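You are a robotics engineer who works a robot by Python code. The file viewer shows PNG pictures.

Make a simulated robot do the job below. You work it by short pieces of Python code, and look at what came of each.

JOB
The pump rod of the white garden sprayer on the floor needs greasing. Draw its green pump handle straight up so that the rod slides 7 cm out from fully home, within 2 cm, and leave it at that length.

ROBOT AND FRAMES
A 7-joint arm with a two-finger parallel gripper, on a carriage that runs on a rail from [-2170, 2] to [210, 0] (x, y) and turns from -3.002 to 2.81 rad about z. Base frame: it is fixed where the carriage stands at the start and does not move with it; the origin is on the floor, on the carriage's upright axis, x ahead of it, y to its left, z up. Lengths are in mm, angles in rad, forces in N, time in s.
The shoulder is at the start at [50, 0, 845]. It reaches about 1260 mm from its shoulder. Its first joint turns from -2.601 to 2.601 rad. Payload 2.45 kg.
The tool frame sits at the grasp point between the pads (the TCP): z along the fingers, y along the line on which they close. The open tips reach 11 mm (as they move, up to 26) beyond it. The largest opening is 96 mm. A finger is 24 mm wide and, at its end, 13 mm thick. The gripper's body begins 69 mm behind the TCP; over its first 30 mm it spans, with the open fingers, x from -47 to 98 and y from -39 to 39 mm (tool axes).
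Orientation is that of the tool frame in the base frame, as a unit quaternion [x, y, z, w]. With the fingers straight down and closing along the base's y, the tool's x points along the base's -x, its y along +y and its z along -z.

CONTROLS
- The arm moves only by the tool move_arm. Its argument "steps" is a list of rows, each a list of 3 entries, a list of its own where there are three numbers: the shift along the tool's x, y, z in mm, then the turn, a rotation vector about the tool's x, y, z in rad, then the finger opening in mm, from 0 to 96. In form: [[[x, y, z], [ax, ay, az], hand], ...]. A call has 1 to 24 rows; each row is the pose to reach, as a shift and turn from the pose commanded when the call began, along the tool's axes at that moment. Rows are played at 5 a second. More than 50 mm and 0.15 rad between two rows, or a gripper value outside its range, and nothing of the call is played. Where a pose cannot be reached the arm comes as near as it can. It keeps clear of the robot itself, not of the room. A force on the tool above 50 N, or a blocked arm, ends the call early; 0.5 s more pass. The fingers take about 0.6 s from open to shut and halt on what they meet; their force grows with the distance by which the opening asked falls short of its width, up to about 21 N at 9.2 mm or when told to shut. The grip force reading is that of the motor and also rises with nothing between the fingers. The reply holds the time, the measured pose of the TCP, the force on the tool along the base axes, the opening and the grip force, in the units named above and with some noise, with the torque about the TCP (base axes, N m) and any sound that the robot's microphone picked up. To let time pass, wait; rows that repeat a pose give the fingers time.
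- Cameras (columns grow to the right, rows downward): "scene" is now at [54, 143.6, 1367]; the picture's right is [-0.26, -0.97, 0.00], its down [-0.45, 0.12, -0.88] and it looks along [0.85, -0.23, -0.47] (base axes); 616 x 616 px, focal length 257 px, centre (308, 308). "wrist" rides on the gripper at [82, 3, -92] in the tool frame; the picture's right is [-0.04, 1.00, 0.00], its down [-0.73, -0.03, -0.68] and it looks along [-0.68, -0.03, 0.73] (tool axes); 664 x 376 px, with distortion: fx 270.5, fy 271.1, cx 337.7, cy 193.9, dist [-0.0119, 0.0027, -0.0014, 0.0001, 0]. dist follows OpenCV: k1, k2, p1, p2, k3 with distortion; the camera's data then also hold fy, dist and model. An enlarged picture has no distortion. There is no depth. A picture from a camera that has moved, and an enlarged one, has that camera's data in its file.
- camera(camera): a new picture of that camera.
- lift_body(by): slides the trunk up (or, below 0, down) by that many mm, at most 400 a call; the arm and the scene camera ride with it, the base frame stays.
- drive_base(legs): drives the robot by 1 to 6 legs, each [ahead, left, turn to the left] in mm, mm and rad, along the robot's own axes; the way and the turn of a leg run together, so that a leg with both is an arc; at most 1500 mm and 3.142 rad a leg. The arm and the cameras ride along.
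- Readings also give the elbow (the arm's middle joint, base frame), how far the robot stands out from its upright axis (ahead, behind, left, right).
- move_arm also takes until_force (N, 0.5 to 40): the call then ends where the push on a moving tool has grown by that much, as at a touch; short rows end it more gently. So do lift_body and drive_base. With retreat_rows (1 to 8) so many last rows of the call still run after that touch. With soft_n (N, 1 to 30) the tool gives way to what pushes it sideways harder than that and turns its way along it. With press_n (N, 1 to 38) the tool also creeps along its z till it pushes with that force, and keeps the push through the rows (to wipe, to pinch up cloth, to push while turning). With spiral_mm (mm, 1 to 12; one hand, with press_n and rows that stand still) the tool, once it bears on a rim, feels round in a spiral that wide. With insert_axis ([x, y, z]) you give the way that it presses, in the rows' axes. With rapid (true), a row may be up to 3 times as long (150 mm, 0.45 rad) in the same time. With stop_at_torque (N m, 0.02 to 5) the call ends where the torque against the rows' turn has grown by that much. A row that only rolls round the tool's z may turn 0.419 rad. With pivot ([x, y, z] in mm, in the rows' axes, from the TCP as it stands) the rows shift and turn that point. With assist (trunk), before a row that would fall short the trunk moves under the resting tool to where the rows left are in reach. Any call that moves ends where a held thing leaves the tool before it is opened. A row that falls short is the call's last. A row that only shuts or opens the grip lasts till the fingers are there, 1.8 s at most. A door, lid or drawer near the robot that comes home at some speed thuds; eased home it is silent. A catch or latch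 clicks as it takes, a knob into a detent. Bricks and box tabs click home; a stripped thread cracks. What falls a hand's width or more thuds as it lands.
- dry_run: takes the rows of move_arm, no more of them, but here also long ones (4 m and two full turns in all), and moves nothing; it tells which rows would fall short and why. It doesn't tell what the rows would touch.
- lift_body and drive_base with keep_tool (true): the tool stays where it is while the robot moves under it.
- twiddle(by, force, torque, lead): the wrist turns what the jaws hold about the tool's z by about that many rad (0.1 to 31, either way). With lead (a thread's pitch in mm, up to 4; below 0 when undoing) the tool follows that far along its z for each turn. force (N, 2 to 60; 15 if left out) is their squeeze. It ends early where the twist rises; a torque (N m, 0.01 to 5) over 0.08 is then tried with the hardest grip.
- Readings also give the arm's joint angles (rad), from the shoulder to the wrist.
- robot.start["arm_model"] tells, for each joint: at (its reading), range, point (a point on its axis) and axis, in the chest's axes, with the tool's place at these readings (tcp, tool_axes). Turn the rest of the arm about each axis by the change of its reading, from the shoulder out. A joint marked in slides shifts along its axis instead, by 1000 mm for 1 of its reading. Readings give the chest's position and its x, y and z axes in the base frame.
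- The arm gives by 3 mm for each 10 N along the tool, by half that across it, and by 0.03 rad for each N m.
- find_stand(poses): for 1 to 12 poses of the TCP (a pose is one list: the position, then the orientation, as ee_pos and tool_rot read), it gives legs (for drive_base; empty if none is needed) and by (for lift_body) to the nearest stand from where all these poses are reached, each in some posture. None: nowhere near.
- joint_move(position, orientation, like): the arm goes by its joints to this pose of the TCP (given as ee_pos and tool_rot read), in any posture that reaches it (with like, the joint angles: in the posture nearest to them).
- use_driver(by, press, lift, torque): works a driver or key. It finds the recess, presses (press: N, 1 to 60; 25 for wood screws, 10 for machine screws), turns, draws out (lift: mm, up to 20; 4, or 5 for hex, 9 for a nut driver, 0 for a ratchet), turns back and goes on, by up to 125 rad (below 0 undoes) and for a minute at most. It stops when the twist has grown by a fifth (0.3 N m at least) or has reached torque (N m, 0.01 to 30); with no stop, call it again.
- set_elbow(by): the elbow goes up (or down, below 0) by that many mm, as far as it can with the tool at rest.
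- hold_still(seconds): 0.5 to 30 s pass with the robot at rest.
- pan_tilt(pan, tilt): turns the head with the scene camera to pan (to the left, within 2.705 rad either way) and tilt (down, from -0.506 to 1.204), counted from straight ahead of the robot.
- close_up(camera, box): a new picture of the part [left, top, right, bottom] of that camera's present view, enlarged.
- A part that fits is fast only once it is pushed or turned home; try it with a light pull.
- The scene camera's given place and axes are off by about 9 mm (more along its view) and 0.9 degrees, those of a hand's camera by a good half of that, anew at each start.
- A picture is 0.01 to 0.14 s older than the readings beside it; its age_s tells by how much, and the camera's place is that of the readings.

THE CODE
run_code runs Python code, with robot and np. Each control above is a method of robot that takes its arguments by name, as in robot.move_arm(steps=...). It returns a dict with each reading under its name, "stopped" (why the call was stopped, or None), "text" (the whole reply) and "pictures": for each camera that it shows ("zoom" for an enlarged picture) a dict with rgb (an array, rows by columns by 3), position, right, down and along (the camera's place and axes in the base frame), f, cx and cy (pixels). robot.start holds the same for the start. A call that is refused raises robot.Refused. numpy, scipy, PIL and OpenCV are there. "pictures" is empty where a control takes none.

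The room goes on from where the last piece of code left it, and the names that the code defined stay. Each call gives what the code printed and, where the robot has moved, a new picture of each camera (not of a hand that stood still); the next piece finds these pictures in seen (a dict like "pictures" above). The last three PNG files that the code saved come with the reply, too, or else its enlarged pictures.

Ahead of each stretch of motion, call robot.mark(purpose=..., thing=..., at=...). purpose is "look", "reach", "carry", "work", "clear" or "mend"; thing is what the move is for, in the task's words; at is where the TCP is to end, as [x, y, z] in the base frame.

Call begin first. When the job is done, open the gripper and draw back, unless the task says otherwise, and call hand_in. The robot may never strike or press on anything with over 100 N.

Request:
begin()

```text
The code runs in /workdir/runs/start0.
time_s: 0.0
ee_pos: [757.4, -511.6, 815.0]
tool_rot: [0.0, 1.0, 0.0, 0.0]
force: [0.7, 0.2, 0.0]
wrist_torque: [0.04, -0.01, 0.01]
opening: 96.1
finger_force: 0.0
joint angles: [0.625, 1.782, 0.204, 0.229, 0.0, -1.782, -0.625]
elbow: [678.0, -456.8, 1012.3]
trunk travel left (down, up): [-350.0, 360.0]
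robot x, y, heading: [-4.1, 0.4, -0.001]
stands out: [809.0, 2381.0, 297.0, 581.0]
chest position: [0.7, 0.3, 845.1]
chest axes: [[1.0, 0.0, 0.0], [0.0, 1.0, 0.0], [0.0, 0.0, 1.0]]
head pan, tilt: [-0.26, 0.49]
at 0 s; pictures: scene, wrist
```

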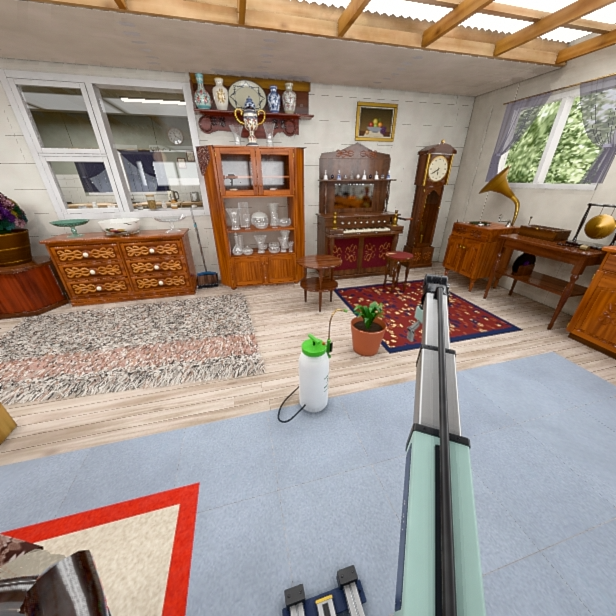

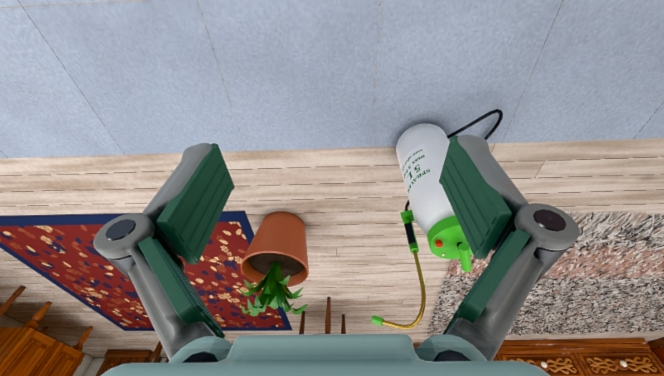

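```python
import numpy as np, json
from PIL import Image
print({k:(v if k not in('pictures',) else None) for k,v in robot.start.items() if k!='text'})
for c,p in robot.start['pictures'].items():
    print(c,{k:v for k,v in p.items() if k!='rgb'})
z1=robot.close_up(camera='scene',box=[265,295,385,430])
z2=robot.close_up(camera='wrist',box=[400,190,500,290])
z3=robot.close_up(camera='scene',box=[290,320,345,375])
for z in (z1,z2,z3): print({k:v for k,v in z['pictures']['zoom'].items() if k!='rgb'}, z['pictures']['zoom']['rgb'].shape)
```

```text
{'stopped': None, 'time_s': 0.0, 'ee_pos': [757.4, -511.6, 815.0], 'tool_rot': [0.0, 1.0, 0.0, 0.0], 'force': [0.7, 0.2, 0.0], 'wrist_torque': [0.04, -0.01, 0.01], 'opening': 96.1, 'finger_force': 0.0, 'joint angles': [0.625, 1.782, 0.204, 0.229, 0.0, -1.782, -0.625], 'elbow': [678.0, -456.8, 1012.3], 'trunk travel left (down, up)': [-350.0, 360.0], 'robot x, y, heading': [-4.1, 0.4, -0.001], 'stands out': [809.0, 2381.0, 297.0, 581.0], 'chest position': [0.7, 0.3, 845.1], 'chest axes': [[1.0, 0.0, 0.0], [0.0, 1.0, 0.0], [0.0, 0.0, 1.0]], 'head pan, tilt': [-0.26, 0.49], 'pictures': None, 'arm_model': {'at': [0.62553, 1.78163, 0.20351, 0.22899, -0.00017, -1.78163, -0.62553], 'range': [[-2.56563, 2.56563], [0.66323, 2.40855], [0.0, 0.29671], [0.0, 0.29671], [-2.86234, 2.86234], [-2.00713, 2.00713], [-3.00197, 3.00197]], 'point': [[50.0, 0.0, -130.0], [50.0, 0.0, 0.0], [480.8, -311.2, 113.7], [678.1, -453.7, 165.8], [678.1, -453.7, 165.8], [757.4, -511.0, 186.8], [757.4, -511.0, 121.8]], 'axis': [[0.0, 0.0, -1.0], [-0.5856, -0.8106, 0.0], [0.7927, -0.5726, 0.2093], [0.7927, -0.5726, 0.2093], [0.7927, -0.5726, 0.2093], [-0.5856, -0.8106, 0.0001], [0.0, -0.0001, -1.0]], 'slides': [False, False, True, True, False, False, False], 'tcp':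 [757.4, -511.0, -29.8], 'tool_axes': [[-1.0, 0.0, 0.0], [0.0, 1.0, -0.0001], [0.0, -0.0001, -1.0]]}}
scene {'position': array([  54. ,  143.6, 1367. ]), 'right': array([-0.2574, -0.9663,  0.    ]), 'down': array([-0.4546,  0.1211, -0.8824]), 'along': array([ 0.8527, -0.2271, -0.4704]), 'f': 256.6, 'cx': 308.0, 'cy': 308.0, 'age_s': 0.108}
wrist {'position': array([ 677.8, -507.5,  907.7]), 'right': array([ 0.0401,  0.9992, -0.0018]), 'down': array([ 0.7325, -0.0281,  0.6803]), 'along': array([ 0.6796, -0.0286, -0.733 ]), 'f': 270.5, 'cx': 337.7, 'cy': 193.9, 'fy': 271.1, 'dist': array([-0.0119,  0.0027, -0.0014,  0.0001,  0.    ]), 'model': 'radial', 'age_s': 0.128}
{'position': array([  54. ,  143.6, 1367. ]), 'right': array([-0.2574, -0.9663,  0.    ]), 'down': array([-0.4546,  0.1211, -0.8824]), 'along': array([ 0.8527, -0.2271, -0.4704]), 'f': 1170.6, 'cx': 230.4, 'cy': 59.3, 'age_s': 0.108} (616, 616, 3)
{'position': array([ 677.8, -507.5,  907.7]), 'right': array([ 0.0401,  0.9992, -0.0018]), 'down': array([ 0.7325, -0.0281,  0.6803]), 'along': array([ 0.6796, -0.0286, -0.733 ]), 'f': 1013.2, 'cx': -90.6, 'cy': 14.5, 'age_s': 0.128} (377, 664, 3)
{'position': array([  54. ,  143.6, 1367. ]), 'right': array([-0.2574, -0.9663,  0.    ]), 'down': array([-0.4546,  0.1211, -0.8824]), 'along': array([ 0.8527, -0.2271, -0.4704]), 'f': 2873.4, 'cx': 201.6, 'cy': -134.4, 'age_s': 0.108} (616, 616, 3)
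at 0 s; pictures: 002_zoom.png, 003_zoom.png, 004_zoom.png
```

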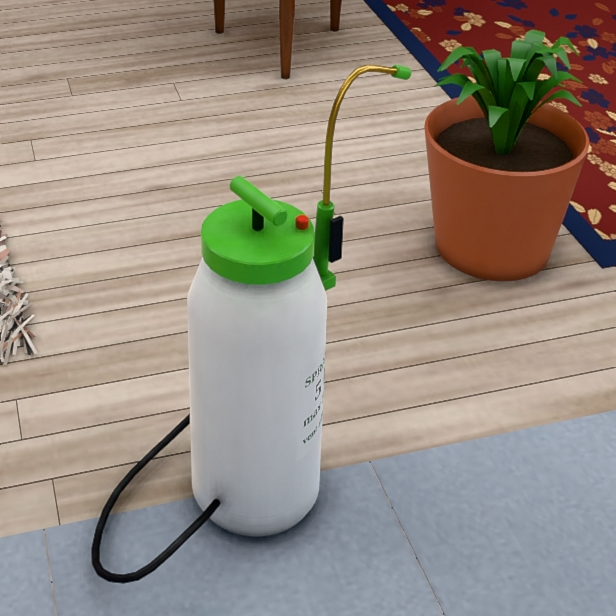

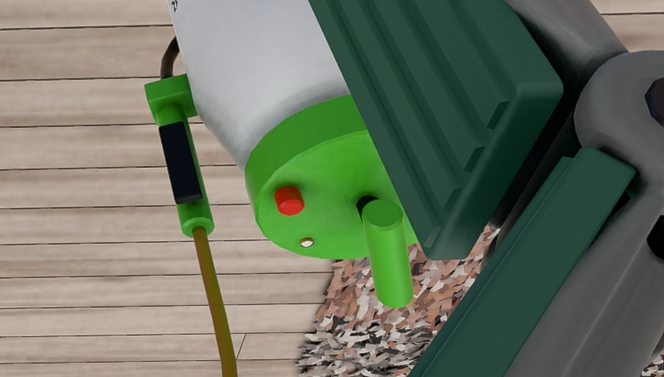

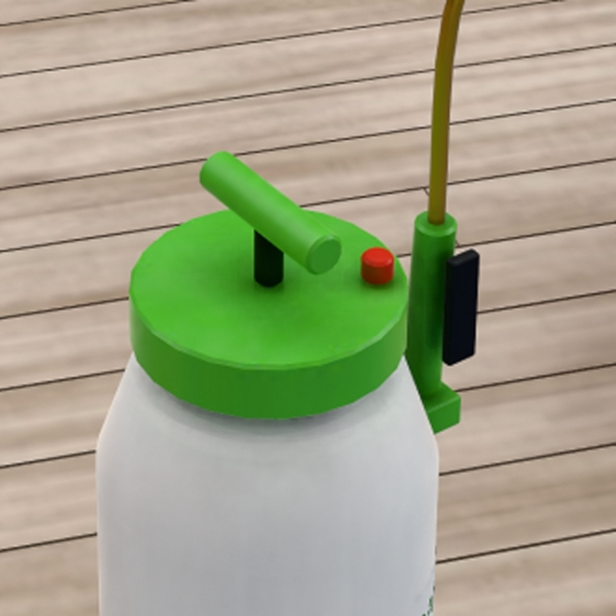

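```python
def ray(p,u,v):
    d=p['along']+p['right']*(u-p['cx'])/p['f']+p['down']*(v-p['cy'])/p.get('fy',p['f'])
    return np.array(p['position'],float),d/np.linalg.norm(d)
def tri(*rs):
    A=np.zeros((3,3));b=np.zeros(3)
    for o,d in rs:
        M=np.eye(3)-np.outer(d,d);A+=M;b+=M@o
    x=np.linalg.solve(A,b)
    return x.round(1),[round(float(np.linalg.norm((np.eye(3)-np.outer(d,d))@(x-o))),1) for o,d in rs]
def proj(p,x):
    d=np.array(x,float)-p['position']
    return np.array([p['cx']+p['f']*(d@p['right'])/(d@p['along']),p['cy']+p.get('fy',p['f'])*(d@p['down'])/(d@p['along'])])
def atz(r,z):
    o,d=r; return o+d*(z-o[2])/d[2]
S1=z1['pictures']['zoom'];W=z2['pictures']['zoom'];S3=z3['pictures']['zoom']
for n,a,b in [('near',(323,255),(382,214)),('far',(215,168),(395,294)),('red',(377,256),(290,206)),('rodbase',(269,280),(366,205)),('lance top',(436,220),(199,231))]:
    print(n,tri(ray(S3,*a),ray(W,*b)))
print(atz(ray(S1,257,535),0))
z4=robot.close_up(camera='wrist',box=[385,125,475,225])
im=Image.fromarray(z4['pictures']['zoom']['rgb']).rotate(180); im=im.resize((im.width*2,im.height*2),Image.LANCZOS); im.save('lab.png')
z5=robot.close_up(camera='wrist',box=[425,220,490,280])
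Image.fromarray(z5['pictures']['zoom']['rgb']).save('cap.png')
```

```text
near (array([1213.3, -227.9,  508.6]), [14.5, 14.5])
far (array([1301.4, -195.4,  511.6]), [15.5, 15.5])
red (array([1248.7, -269.5,  475.3]), [14.4, 14.4])
rodbase (array([1258.6, -212.4,  466. ]), [16.5, 16.5])
lance top (array([1297.1, -320.3,  458.5]), [16.0, 16.0])
[1145.831006   -185.94738476    0.        ]
at 0 s; pictures: lab.png, cap.png
```

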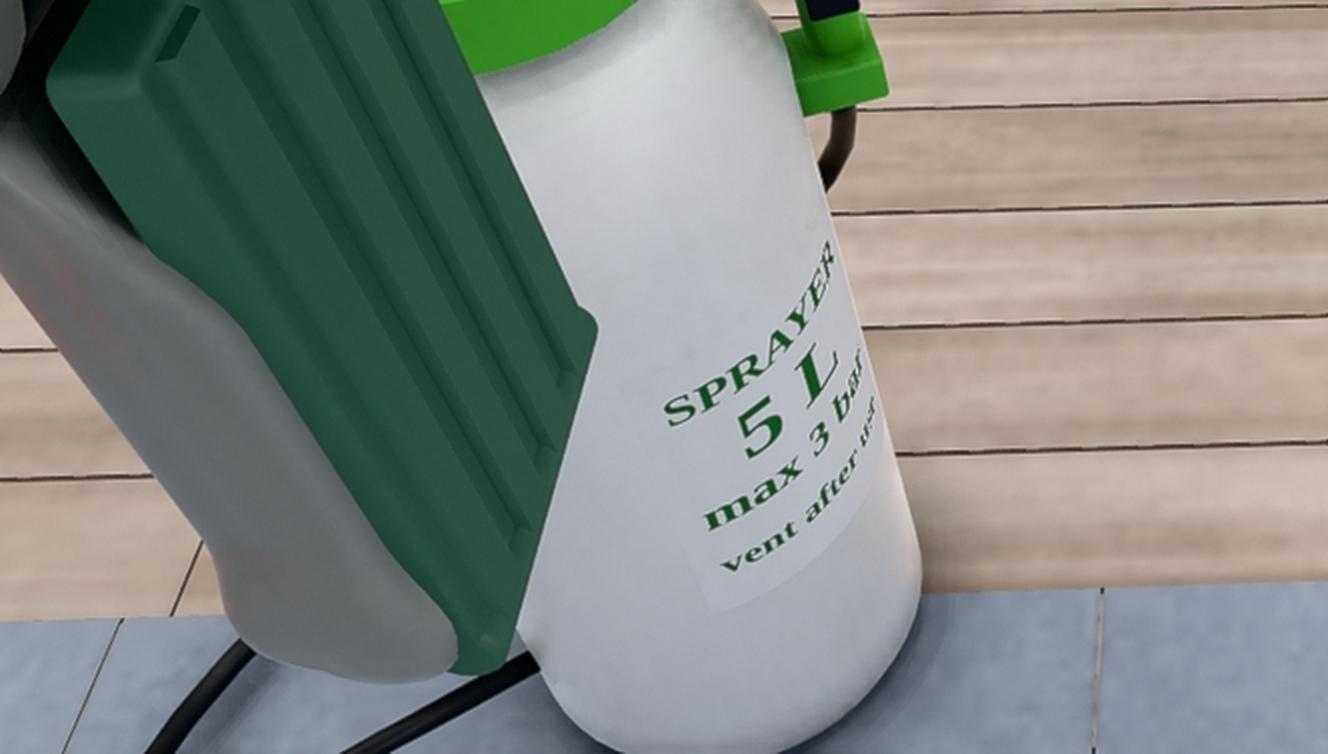

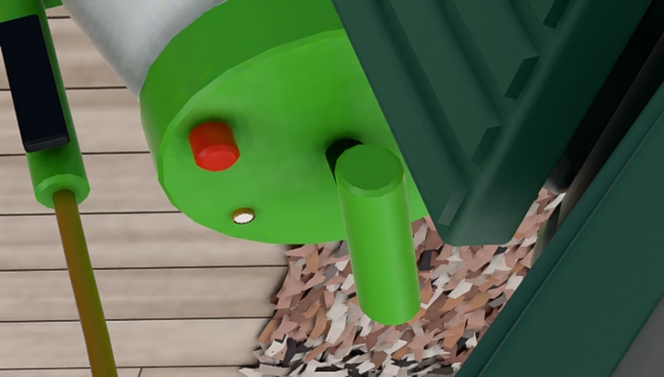

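```python
from scipy.spatial.transform import Rotation as R, Slerp
import cv2
def wray(p,u,v):
    if 'dist' in p and p['dist'] is not None:
        K=np.array([[p['f'],0,p['cx']],[0,p['fy'],p['cy']],[0,0,1]])
        x,y=cv2.undistortPoints(np.array([[[u,v]]],float),K,np.array(p['dist'],float))[0,0]
        d=p['along']+p['right']*x+p['down']*y
        return np.array(p['position'],float),d/np.linalg.norm(d)
    return ray(p,u,v)
W0=robot.start['pictures']['wrist']
print('tip',tri(ray(S1,403,72),wray(W0,376,320)))
print('bend',tri(ray(S1,345,85),wray(W0,421,312)))
R0=R.from_quat([0,1,0,0])
def Rdown(yaw): return R.from_euler('z',yaw)*R0
q=Rdown(np.radians(20)).as_quat().tolist()
r=robot.find_stand(poses=[[1257,-211,505]+q,[1257,-211,590]+q,[1257,-211,690]+q,[1190,-235,640]+q])
print(r['text'])
```

```text
tip (array([1330. , -438.6,  628. ]), [15.7, 15.7])
bend (array([1295. , -341.2,  633.2]), [8.5, 8.5])
legs: None
by: None
at 0 s; pictures: scene, wrist
```

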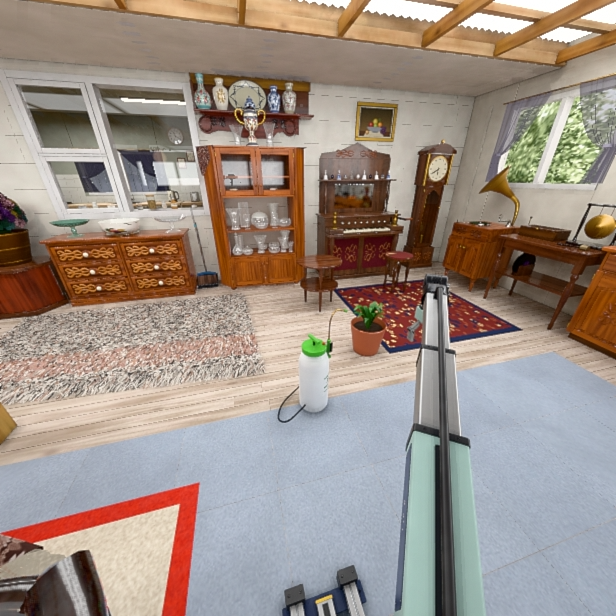

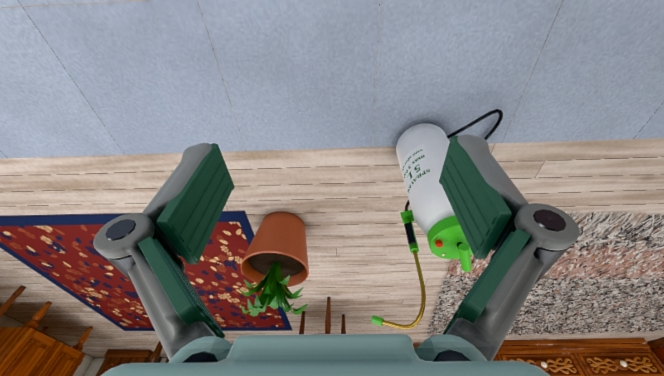

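```python
def Rg(yaw,tilt): # tilt>0: fingers lean forward along the bar
    return R.from_euler('z',yaw)*R.from_euler('y',-tilt)*R0
for t in (0,10,20,30,45):
    Rt=Rg(np.radians(20),np.radians(t)); q=Rt.as_quat().tolist()
    for ps in ([[1257,-211,505]],[[1257,-211,505],[1257,-211,590]],[[1257,-211,505],[1257,-211,590],[1220,-225,670]]):
        r=robot.find_stand(poses=[p+q for p in ps])
        print(t,Rt.as_matrix()[:,2].round(2),len(ps),r.get('legs'),r.get('by'))
for x in (1150,1200,1220,1240):
    r=robot.find_stand(poses=[[x,-211,505]+Rg(np.radians(20),0).as_quat().tolist()]); print(x,r.get('legs'),r.get('by'))
```

```text
0 [ 0.  0. -1.] 1 None None
0 [ 0.  0. -1.] 2 None None
0 [ 0.  0. -1.] 3 None None
10 [ 0.16  0.06 -0.98] 1 None None
10 [ 0.16  0.06 -0.98] 2 None None
10 [ 0.16  0.06 -0.98] 3 None None
20 [ 0.32  0.12 -0.94] 1 [[206.9, -0.2, 0.0]] -100.0
20 [ 0.32  0.12 -0.94] 2 [[206.9, -0.2, 0.0]] 0.0
20 [ 0.32  0.12 -0.94] 3 [[206.9, -0.2, 0.0]] 0.0
30 [ 0.47  0.17 -0.87] 1 [[206.9, -0.2, 0.0]] -100.0
30 [ 0.47  0.17 -0.87] 2 [[206.9, -0.2, 0.0]] -100.0
30 [ 0.47  0.17 -0.87] 3 [[206.9, -0.2, 0.0]] 0.0
45 [ 0.66  0.24 -0.71] 1 [[206.9, -0.2, 0.0]] -100.0
45 [ 0.66  0.24 -0.71] 2 [[206.9, -0.2, 0.0]] -100.0
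45 [ 0.66  0.24 -0.71] 3 [[206.9, -0.2, 0.0]] -100.0
1150 [[206.9, -0.2, 0.0]] 0.0
1200 [[206.9, -0.2, 0.0]] 0.0
1220 [[206.9, -0.2, 0.0]] -100.0
1240 None None
at 0 s; pictures: scene, wrist
```

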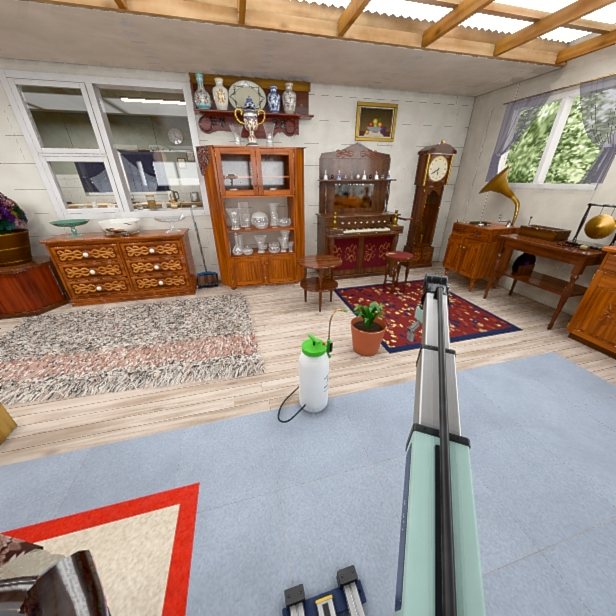

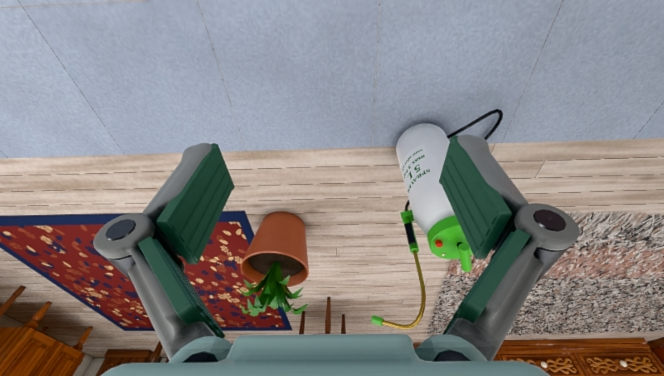

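```python
robot.mark(purpose='reach',thing='green pump handle of the garden sprayer',at=[1257,-211,508])
r=robot.drive_base(legs=[[206.9,0,0]])
print(r['text'])
last=r
za=robot.close_up(camera='scene',box=[295,345,365,415])['pictures']['zoom']
```

```text
time_s: 1.8
ee_pos: [959.2, -513.3, 815.4]
tool_rot: [0.002, 1.0, 0.0, 0.0]
force: [-0.5, 0.0, 0.1]
wrist_torque: [0.02, 0.0, 0.02]
opening: 96.1
finger_force: 0.1
joint angles: [0.625, 1.782, 0.204, 0.229, 0.0, -1.782, -0.625]
elbow: [880.4, -454.4, 1010.6]
trunk travel left (down, up): [-350.0, 360.0]
robot x, y, heading: [204.3, -3.6, -0.002]
stands out: [809.0, 2585.0, 297.0, 581.0]
chest position: [204.4, -0.6, 845.4]
chest axes: [[1.0, -0.0041, 0.0], [0.0041, 1.0, 0.0], [0.0, 0.0, 1.0]]
head pan, tilt: [-0.26, 0.49]
at 2 s; pictures: scene, wrist, 030_zoom.png
```

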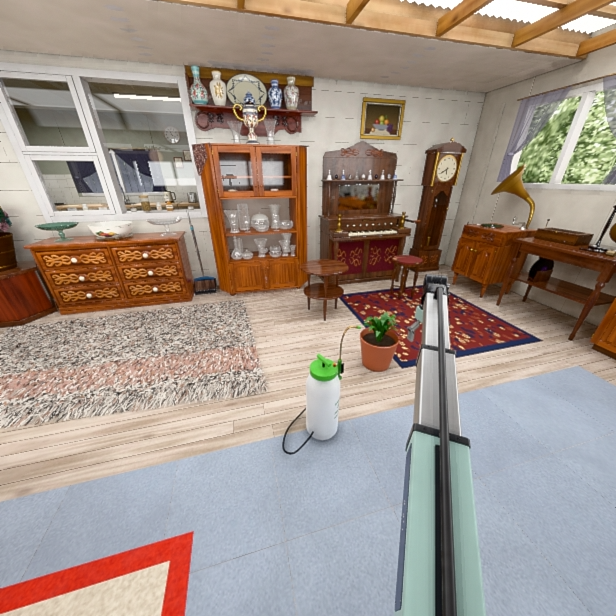

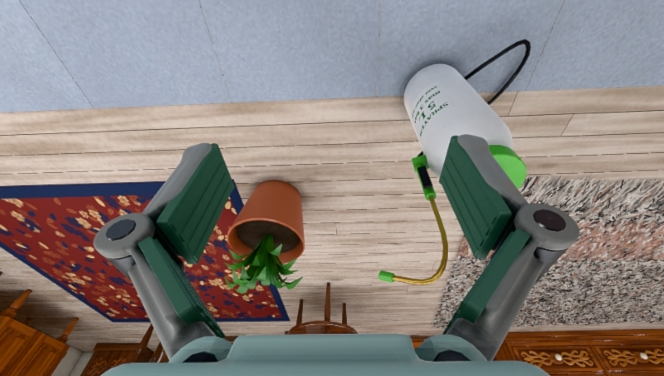

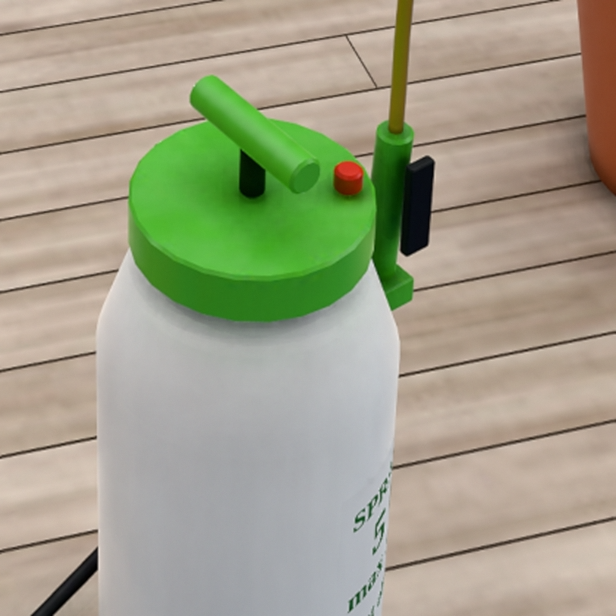

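```python
def pose(r): return np.array(r['ee_pos'],float),R.from_quat(r['tool_rot'])
def rows_to(r,wps,op0,step=40,astep=0.11,ease=True):
    p0,Q0=pose(r); rows=[]; pa,Qa,oa=p0,Q0,op0
    for (pb,Qb,ob) in wps:
        pb=np.array(pb,float)
        n=max(1,int(np.ceil(max(np.linalg.norm(pb-pa)/step,(Qa.inv()*Qb).magnitude()/astep))))
        sl=Slerp([0,1],R.concatenate([Qa,Qb]))
        for i in range(1,n+1):
            s=i/n; p=pa+(pb-pa)*s; Q=sl(s)
            rows.append([Q0.inv().apply(p-p0).round(2).tolist(),(Q0.inv()*Q).as_rotvec().round(4).tolist(),float(round(oa+(ob-oa)*s,1))])
        pa,Qa,oa=pb,Qb,ob
    return rows
Qg=Rg(np.radians(20),np.radians(20)); G=np.array([1257,-211,508.])
pre=G-130*Qg.as_matrix()[:,2]
rows=rows_to(last,[(pre,Qg,80)],96,step=36)
d=robot.dry_run(steps=rows); print(pre,len(rows),d['text'])
```

```text
[1215.21880537 -226.2071112   630.1600407 ] 12 every row is in reach
at 2 s; pictures: scene, wrist
```

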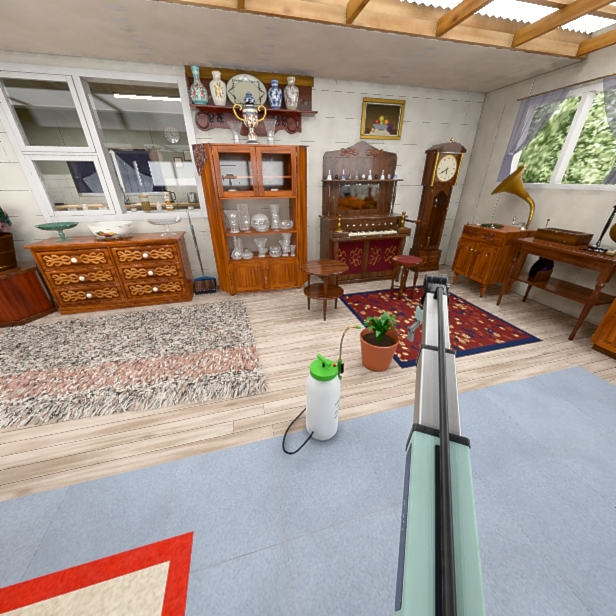

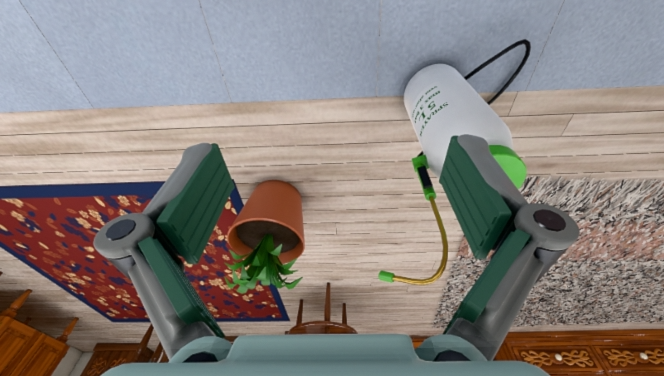

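```python
W1=seen['wrist']
robot.mark(purpose='reach',thing='green pump handle of the garden sprayer',at=pre.round().tolist())
r=robot.move_arm(steps=rows); last=r
print(r['text'])
W2=robot.camera(camera='wrist')['pictures']['wrist']
print(proj(W2,G))
```

```text
time_s: 5.3
ee_pos: [1215.4, -227.6, 628.6]
tool_rot: [-0.169, 0.971, 0.03, 0.17]
force: [0.5, 0.0, 0.7]
wrist_torque: [0.01, -0.02, -0.02]
opening: 79.7
finger_force: 0.1
joint angles: [0.271, 1.557, 0.222, 0.246, 0.209, -1.279, -0.653]
elbow: [1051.3, -227.7, 835.4]
joints allow a turn about the tool's z of: [3.665, -2.269]
trunk travel left (down, up): [-350.0, 360.0]
robot x, y, heading: [205.5, 3.3, -0.004]
stands out: [1047.0, 2585.0, 297.0, 299.0]
chest position: [203.7, 0.5, 845.2]
chest axes: [[1.0, -0.0041, 0.0001], [0.0041, 1.0, 0.0], [-0.0001, 0.0, 1.0]]
head pan, tilt: [-0.26, 0.49]
[340.00358956  82.37920083]
at 5 s; pictures: scene, wrist
```

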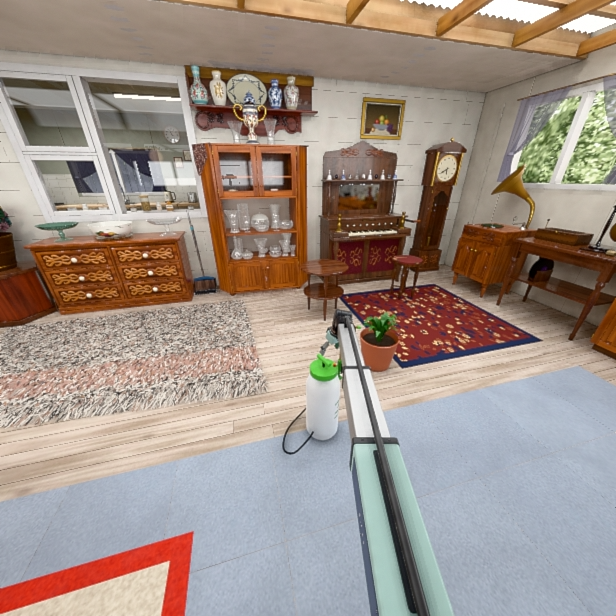

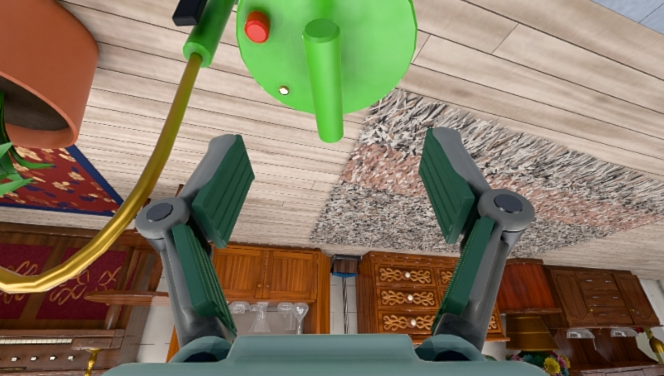

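```python
Z2=robot.close_up(camera='wrist',box=[180,0,460,158])['pictures']['zoom']
ZS=robot.close_up(camera='scene',box=[290,305,375,390])['pictures']['zoom']
print({k:v for k,v in Z2.items() if k!='rgb'})
```

```text
{'position': array([1113.9, -261. ,  686.8]), 'right': array([-0.3025,  0.9531,  0.0141]), 'down': array([0.4419, 0.1272, 0.888 ]), 'along': array([ 0.8445,  0.2749, -0.4597]), 'f': 637.7, 'cx': 374.0, 'cy': 459.6, 'age_s': 0.129}
at 5 s; pictures: 037_zoom.png, 038_zoom.png
```

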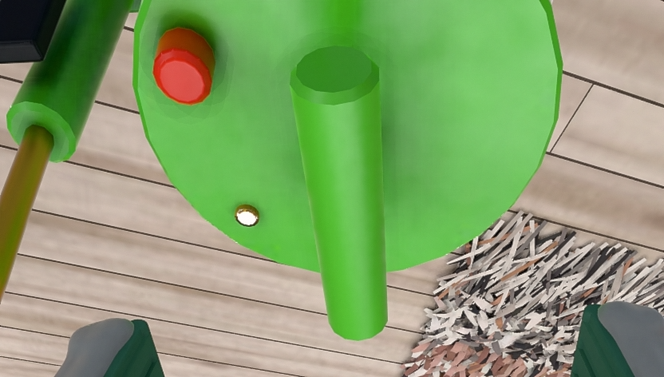

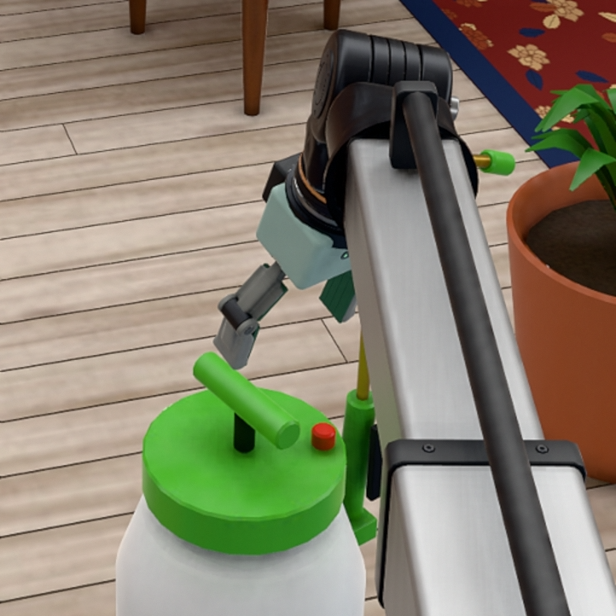

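```python
Z5=z5['pictures']['zoom']
obs={'near':[(Z5,370,168),(Z2,335,68),(S3,323,255),(za,306,175),(ZS,288,435)],
     'far':[(Z5,388,301),(Z2,357.5,318),(S3,215,168),(za,206,92),(ZS,207,366)],
     'red':[(Z5,215,157),(Z2,183,78),(S3,377,256),(za,348,169),(ZS,323,430)],
     'pin':[(Z5,243,217),(Z2,247,216)],
     'lance':[(Z5,63,193),(Z2,38,135),(S3,436,220),(za,396,130)]}
for n,o in obs.items():
    print(n,tri(*[ray(*a) for a in o[:2]]))
from scipy.optimize import least_squares
def iswrist(p): return p['position'][2]<1200
def corr(p,e):
    M=np.array([p['right'],p['down'],p['along']]).T
    M2=M@R.from_rotvec(e[:3]).as_matrix()
    q=dict(p); q.update(position=p['position']+M@e[3:],right=M2[:,0],down=M2[:,1],along=M2[:,2]); return q
def fit(obs,extra=None):
    names=list(obs)
    x0=np.concatenate([np.zeros(12)]+[tri(*[ray(*a) for a in obs[n]])[0] for n in names])
    def f(x):
        res=list(x[:3]/0.006)+list(x[3:6]/3.5)+list(x[6:9]/0.011)+list(x[9:12]/6)
        for i,n in enumerate(names):
            X=x[12+3*i:15+3*i]
            for p,u,v in obs[n]:
                c=corr(p,x[:6] if iswrist(p) else x[6:12])
                dist=np.linalg.norm(X-c['position'])
                res+=list((proj(c,X)-[u,v])/p['f']*dist/(1.0+dist*0.002))
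        return np.array(res)
    s=least_squares(f,x0)
    return s,{n:s.x[12+3*i:15+3*i] for i,n in enumerate(names)}
s,P=fit(obs); print(s.x[:12].round(4),s.cost)
for n in P: print(n,P[n].round(1))
b=P['far']-P['near']; print((P['far']+P['near'])/2,np.linalg.norm(b),np.degrees(np.arctan2(b[1],b[0])))
cov=np.linalg.inv(s.jac.T@s.jac); print(np.sqrt(np.diag(cov))[12:18])
print('dia',89/637.7*((P['near']-Z2['position'])@Z2['along']))
```

```text
near (array([1202.8, -239. ,  534.2]), [1.3, 1.3])
far (array([1280.7, -211.9,  541.5]), [0.0, 0.0])
red (array([1239.9, -277.3,  499.9]), [0.1, 0.1])
pin (array([1292.4, -252.3,  492.7]), [0.3, 0.3])
lance (array([1288.2, -326.4,  481.5]), [0.3, 0.3])
[ 3.7000e-03 -5.6000e-03 -1.0000e-04  5.0140e-01  2.5610e-01  2.2174e+00
  1.5600e-02  4.7000e-03 -2.3000e-03  2.1338e+00 -2.4312e+00 -5.5820e-01] 3.0011056940900964
near [1210.4 -238.3  524.2]
far [1300.8 -206.5  524.1]
red [1246.1 -278.4  491.6]
pin [1302.2 -252.3  481.9]
lance [1294.3 -328.9  473.8]
[1255.56159234 -222.37279053  524.16915307] 95.85941655265958 19.395098353333175
[4.87905538 3.60350626 5.73975965 6.58553782 3.80634386 5.99938472]
dia 22.668143234542242
at 5 s; pictures: none, as the robot has not moved
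```

```python
Qg=Rg(np.radians(19.4),np.radians(20)); G=np.array([1254,-222.5,525.])
p2=G-55*Qg.as_matrix()[:,2]
robot.mark(purpose='reach',thing='green pump handle of the garden sprayer',at=G.round().tolist())
rows=rows_to(last,[(p2,Qg,60)],80,step=20)
r=robot.move_arm(steps=rows); last=r
print(p2,r['text'])
Z3=robot.close_up(camera='wrist',box=[170,0,500,187])['pictures']['zoom']
for n in P: print(n,proj(corr(Z3,s.x[:6]),P[n]))
```

```text
[1236.25693682 -228.74831889  576.68309414] time_s: 6.4
ee_pos: [1236.4, -228.2, 577.9]
tool_rot: [-0.169, 0.97, 0.029, 0.174]
force: [-0.3, 0.2, 0.6]
wrist_torque: [0.01, -0.01, 0.01]
opening: 59.3
finger_force: 0.0
joint angles: [0.267, 1.503, 0.232, 0.255, 0.213, -1.216, -0.663]
elbow: [1071.3, -227.0, 787.9]
joints allow a turn about the tool's z of: [3.665, -2.269]
trunk travel left (down, up): [-350.0, 360.0]
robot x, y, heading: [205.5, 3.2, -0.004]
stands out: [1066.0, 2585.0, 297.0, 300.0]
chest position: [203.8, 0.5, 845.2]
chest axes: [[1.0, -0.0041, 0.0], [0.0041, 1.0, 0.0], [0.0, 0.0, 1.0]]
head pan, tilt: [-0.26, 0.49]
near [334.96294207  99.07160389]
far [344.80726977 336.37941061]
red [161.26937212  98.59347601]
pin [230.60644884 229.06553461]
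lance [ 13.61556966 149.91243713]
at 6 s; pictures: scene, wrist, 040_zoom.png
```

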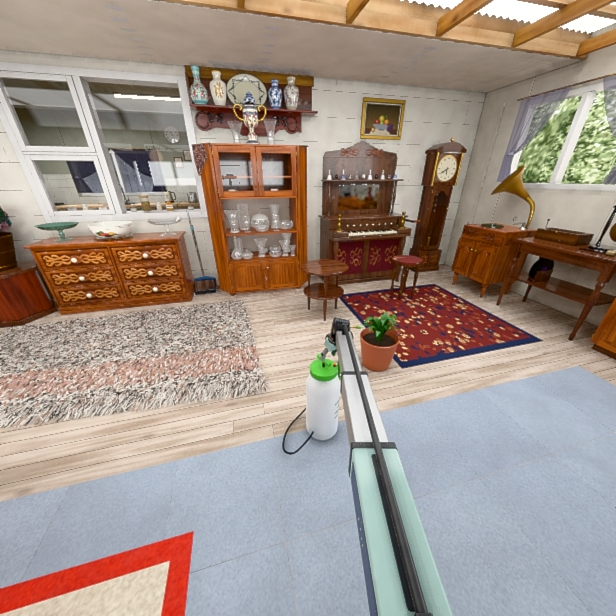

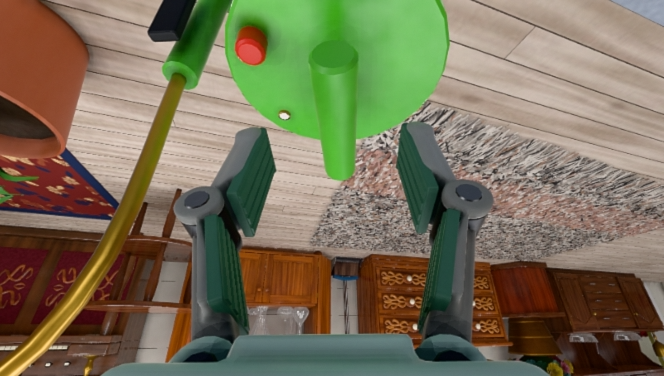

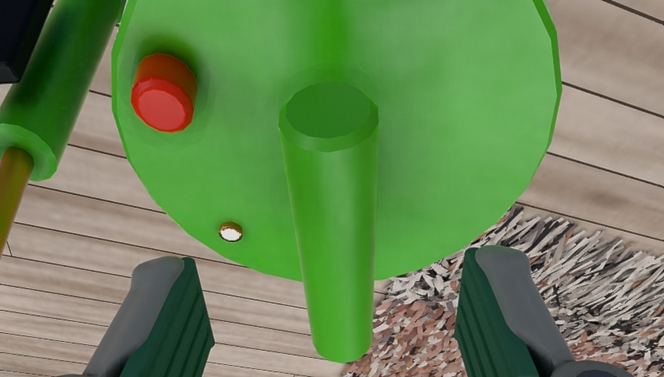

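```python
obs['near'].append((Z3,329,110)); obs['far'].append((Z3,342.5,336)); obs['red'].append((Z3,160,105)); obs['pin'].append((Z3,231,233)); obs['lance'].append((Z3,15,155))
s,P=fit(obs); print(s.x[:12].round(4),s.cost)
for n in P: print(n,P[n].round(1), tri(ray(*obs[n][1]),ray(*obs[n][-1])), tri(ray(*obs[n][0]),ray(*obs[n][1]),ray(*obs[n][-1])))
b=P['far']-P['near']; C=(P['far']+P['near'])/2; print(C,np.linalg.norm(b),np.degrees(np.arctan2(b[1],b[0])))
cov=np.linalg.inv(s.jac.T@s.jac); print(np.sqrt(np.diag(cov))[12:18])
ZS2=robot.close_up(camera='scene',box=[295,330,355,390])['pictures']['zoom']
# rod base on the cap, from the scene camera
for p,u,v in [(za,252,190),(S3,269,278)]:
    o,d=ray(corr(p,s.x[6:12]),u,v); t=((C-o)[:2]@d[:2])/(d[:2]@d[:2]); print('rod base',o+t*d)
```

```text
[ 3.0000e-04 -6.2000e-03 -2.4000e-03  6.4920e-01  3.3010e-01  2.0999e+00
  1.6600e-02  4.4000e-03 -3.3000e-03  2.2907e+00 -2.7127e+00 -1.9500e-01] 5.802621115819305
near [1211.2 -238.8  526.2] (array([1201.8, -241.3,  538.5]), [0.9, 0.9]) (array([1203.7, -239.7,  534.2]), [2.3, 0.3, 2.1])
far [1301.1 -206.8  525.3] (array([1300.9, -206.3,  524.1]), [0.3, 0.3]) (array([1281. , -212.3,  540. ]), [1.3, 1.1, 2.4])
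red [1246.5 -278.4  493.8] (array([1230.6, -276.2,  513.6]), [0.1, 0.1]) (array([1240.2, -277.5,  500.1]), [0.3, 0.4, 0.7])
pin [1302.1 -252.3  484.4] (array([1290.7, -252.3,  494.3]), [0.1, 0.1]) (array([1292.4, -252.3,  492.7]), [0.3, 0.3, 0.0])
lance [1295.2 -328.6  475.7] (array([1286.1, -325.2,  483.9]), [0.4, 0.4]) (array([1288.8, -326.3,  481.2]), [0.3, 0.5, 0.4])
[1256.13889994 -222.77562096  525.70406012] 95.429294895268 19.56076982482402
[4.46823825 3.52176482 4.9891271  5.81539738 3.73620502 4.93032141]
rod base [1256.52372565 -221.71587801  482.93732193]
rod base [1255.91372837 -223.51756987  481.81684269]
at 6 s; pictures: 042_zoom.png
```

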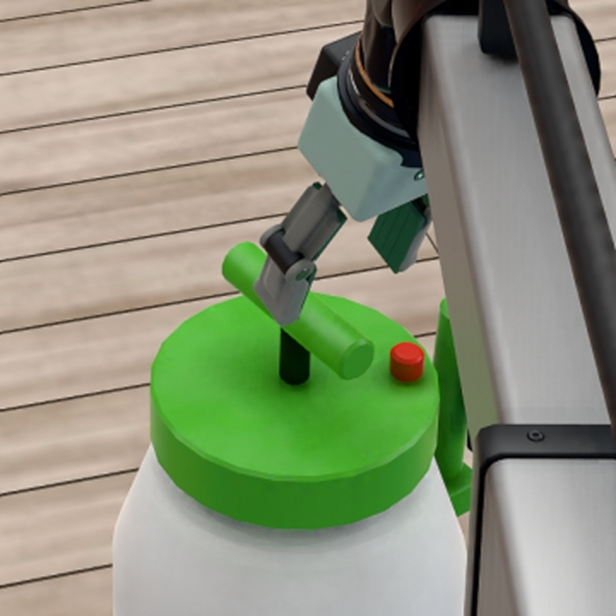

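```python
from PIL import ImageDraw
p,Q=pose(last)
cs=corr(ZS2,s.x[6:12])
im=Image.fromarray(ZS2['rgb']).resize((1232,1232),Image.LANCZOS); dr=ImageDraw.Draw(im)
def dot(X,col):
    u,v=proj(cs,X)*2; dr.ellipse([u-3,v-3,u+3,v+3],fill=col); return (round(u/2,1),round(v/2,1))
for x in (-12,12):
    for y in (30,43):
        for z in (20,):
            print(x,y,z,dot(p+Q.apply([x,y,z]),'red' if y==30 else 'yellow'))
dot(p,'blue')
for n in P: dot(P[n],'white')
im.crop((350,250,950,850)).resize((1000,1000),Image.LANCZOS).save('ov.png')
# finger tips as the wrist camera sees them, in the tool frame
cw=corr(Z3,s.x[:6])
for (u,v),y in [((191,257),-29.7),((213,343),-29.7),((467,249),29.7),((455,333),29.7)]:
    o,d=ray(cw,u,v); o=Q.inv().apply(o-p); d=Q.inv().apply(d); t=(y-o[1])/d[1]; print((o+t*d).round(1))
```

```text
-12 30 20 (np.float64(254.3), np.float64(274.3))
-12 43 20 (np.float64(233.1), np.float64(283.8))
12 30 20 (np.float64(282.1), np.float64(311.9))
12 43 20 (np.float64(260.8), np.float64(321.7))
[ 25.8 -29.7   6.6]
[  4.  -29.7   7. ]
[13.7 29.7 28.2]
[-11.9  29.7  29.1]
at 6 s; pictures: ov.png
```

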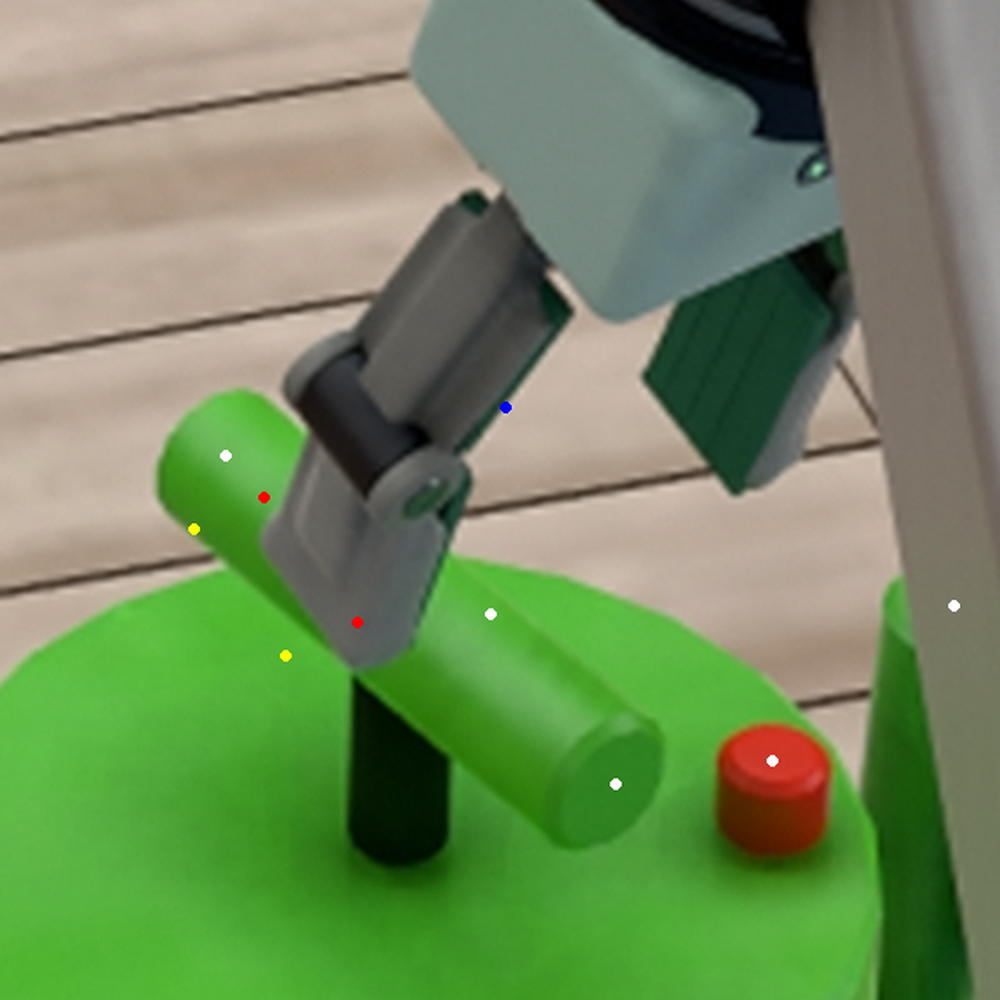

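```python
pT,QT=pose(last)
fing=[(Z3,191,257,1,-1),(Z3,213,343,-1,-1),(Z3,467,249,1,1),(Z3,455,333,-1,1),(ZS2,396.4,273.5,1,-1),(ZS2,367.9,238.4,-1,-1),(ZS2,299.5,317,1,1)]
def fit2(obs):
    names=list(obs)
    x0=np.concatenate([np.zeros(12)]+[P[n] for n in names]+[[20,11.5,29.7]])
    def f(x):
        res=list(x[:3]/0.006)+list(x[3:6]/3.5)+list(x[6:9]/0.011)+list(x[9:12]/6)
        def add(X,p,u,v,sg):
            c=corr(p,x[:6] if iswrist(p) else x[6:12]); dist=np.linalg.norm(X-c['position'])
            res.extend((proj(c,X)-[u,v])/p['f']*dist/(sg+dist*0.002))
        for i,n in enumerate(names):
            for p,u,v in obs[n]: add(x[12+3*i:15+3*i],p,u,v,1.0)
        zt,w,h=x[-3:]
        res+=[(zt-21)/3,(w-11.5)/1,(h-30)/1]
        for p,u,v,sx,sy in fing: add(pT+QT.apply([sx*w,sy*h,zt]),p,u,v,0.7)
        res.append((x[14]-x[17])/0.5)
        return np.array(res)
    s=least_squares(f,x0)
    return s,{n:s.x[12+3*i:15+3*i] for i,n in enumerate(names)}
s2,P2=fit2(obs); print(s2.x[:12].round(4),s2.x[-3:],s2.cost)
for n in P2: print(n,P2[n].round(1))
b=P2['far']-P2['near']; C=(P2['far']+P2['near'])/2; print(C,np.linalg.norm(b),np.degrees(np.arctan2(b[1],b[0])))
cov=np.linalg.inv(s2.jac.T@s2.jac); print(np.sqrt(np.diag(cov))[12:18])
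print('in tool',QT.inv().apply(C-pT))
for p,u,v in [(za,252,190),(S3,269,278),(ZS2,294.5,375)]:
    o,d=ray(corr(p,s2.x[6:12]),u,v); t=((C-o)[:2]@d[:2])/(d[:2]@d[:2]); print('rod base',o+t*d)
```

```text
[-9.0000e-04 -2.5000e-03 -3.0000e-03  3.5733e+00  4.4153e+00  7.1087e+00
  1.8300e-02  1.0000e-03 -1.5000e-03 -1.3250e-01 -3.1715e+00  3.1410e-01] [20.37193648 11.83508383 30.61351993] 9.41673590338843
near [1217.7 -233.2  525.7]
far [1307.6 -200.9  525.7]
red [1252.9 -273.1  493.7]
pin [1308.7 -246.7  484.7]
lance [1301.4 -323.3  476.3]
[1262.65691902 -217.04823542  525.6904018 ] 95.6088930009795 19.773820045665186
[2.58564297 1.05742237 3.49875145 3.82852344 1.38319915 3.49722739]
in tool [-8.58541994  1.76108463 58.8457215 ]
rod base [1263.10225799 -215.80244252  482.71625165]
rod base [1262.65610726 -217.05095444  482.297447  ]
rod base [1263.10212718 -215.8036821   483.68197508]
at 6 s; pictures: none, as the robot has not moved
```

```python
G=np.array([1260.5,-217.8,526.]); Qg=Rg(np.radians(19.7),np.radians(20))
robot.mark(purpose='reach',thing='green pump handle of the garden sprayer',at=G.round().tolist())
rows=rows_to(last,[(G,Qg,46)],60,step=16)
rows+= [[rows[-1][0],rows[-1][1],46.0]]
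print(robot.dry_run(steps=rows)['text'])
r=robot.move_arm(steps=rows); last=r
print(r['text'])
ZS3=robot.close_up(camera='scene',box=[295,330,355,390])['pictures']['zoom']
```

```text
every row is in reach
time_s: 7.7
ee_pos: [1259.3, -218.2, 525.9]
tool_rot: [-0.17, 0.97, 0.031, 0.17]
force: [-0.3, -0.3, 0.9]
wrist_torque: [0.0, 0.05, 0.02]
opening: 46.2
finger_force: 0.0
joint angles: [0.25, 1.452, 0.246, 0.269, 0.211, -1.171, -0.654]
elbow: [1096.1, -220.3, 741.1]
joints allow a turn about the tool's z of: [3.665, -2.269]
trunk travel left (down, up): [-350.0, 360.0]
robot x, y, heading: [205.5, 3.2, -0.004]
stands out: [1087.0, 2585.0, 297.0, 290.0]
chest position: [203.8, 0.5, 845.2]
chest axes: [[1.0, -0.0041, 0.0], [0.0041, 1.0, 0.0], [0.0, 0.0, 1.0]]
head pan, tilt: [-0.26, 0.49]
at 8 s; pictures: scene, wrist, 045_zoom.png
```

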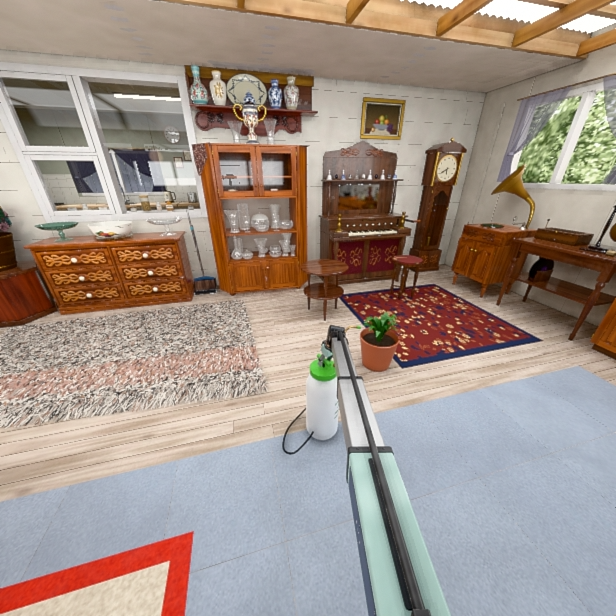

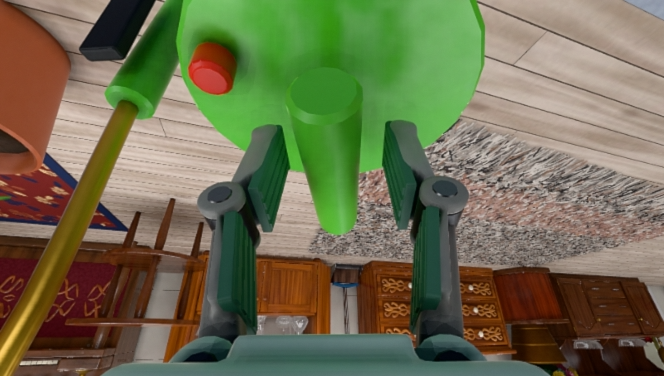

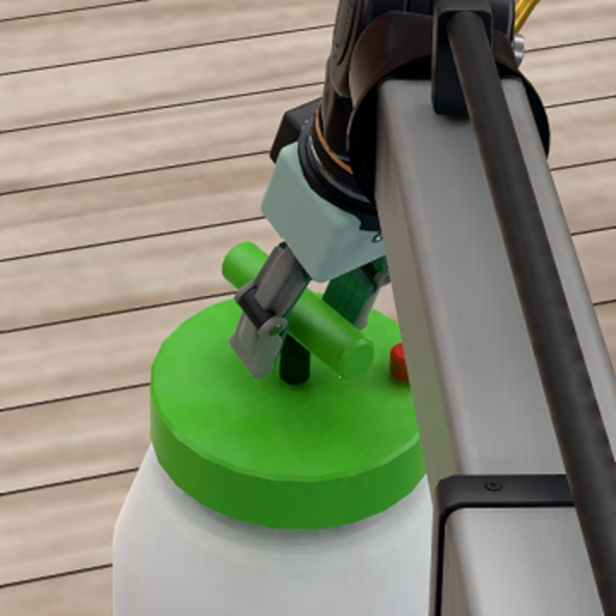

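```python
Z4=robot.close_up(camera='wrist',box=[170,55,500,242])['pictures']['zoom']
p,Q=pose(last)
for n in P2: print(n,proj(corr(Z4,s2.x[:6]),P2[n]), Q.inv().apply(P2[n]-p))
```

```text
near [315.12952697  75.90593284] [ 41.6813515    0.04877934 -14.87561361]
far [339.33463446 331.82784447] [-48.21176311  -0.16961196  17.68572344]
red [77.51326822 48.84874681] [ 34.09703187 -49.51288375  21.72849145]
pin [195.24299632 193.73647517] [-20.52158542 -43.67004867  51.1890847 ]
lance [-94.70735459 102.8096705 ] [  13.18307069 -113.25172862   47.7487492 ]
at 8 s; pictures: 047_zoom.png
```

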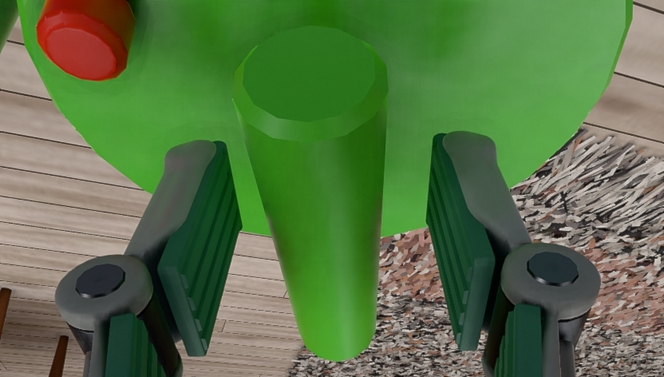

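```python
robot.mark(purpose='reach',thing='green pump handle of the garden sprayer',at=G.round().tolist())
r=robot.move_arm(steps=[[[0,-1.0,0],[0,0,0],26],[[0,-1.0,0],[0,0,0],0],[[0,-1.0,0],[0,0,0],0]]); last=r
print(r['text'])
ZS4=robot.close_up(camera='scene',box=[295,330,355,390])['pictures']['zoom']
```

```text
time_s: 8.5
ee_pos: [1260.2, -219.4, 526.0]
tool_rot: [-0.17, 0.97, 0.031, 0.17]
force: [-0.9, 0.3, 0.0]
mean force: [-0.34, -0.03, 0.76]
wrist_torque: [0.02, 0.01, -0.01]
opening: 23.4
finger_force: 20.9
joint angles: [0.251, 1.452, 0.246, 0.269, 0.211, -1.171, -0.654]
elbow: [1092.7, -219.3, 741.3]
joints allow a turn about the tool's z of: [3.665, -2.269]
trunk travel left (down, up): [-350.0, 360.0]
robot x, y, heading: [205.5, 3.2, -0.004]
stands out: [1084.0, 2585.0, 297.0, 291.0]
chest position: [203.8, 0.5, 845.2]
chest axes: [[1.0, -0.0041, 0.0], [0.0041, 1.0, 0.0], [0.0, 0.0, 1.0]]
head pan, tilt: [-0.26, 0.49]
at 9 s; pictures: scene, wrist, 049_zoom.png
```

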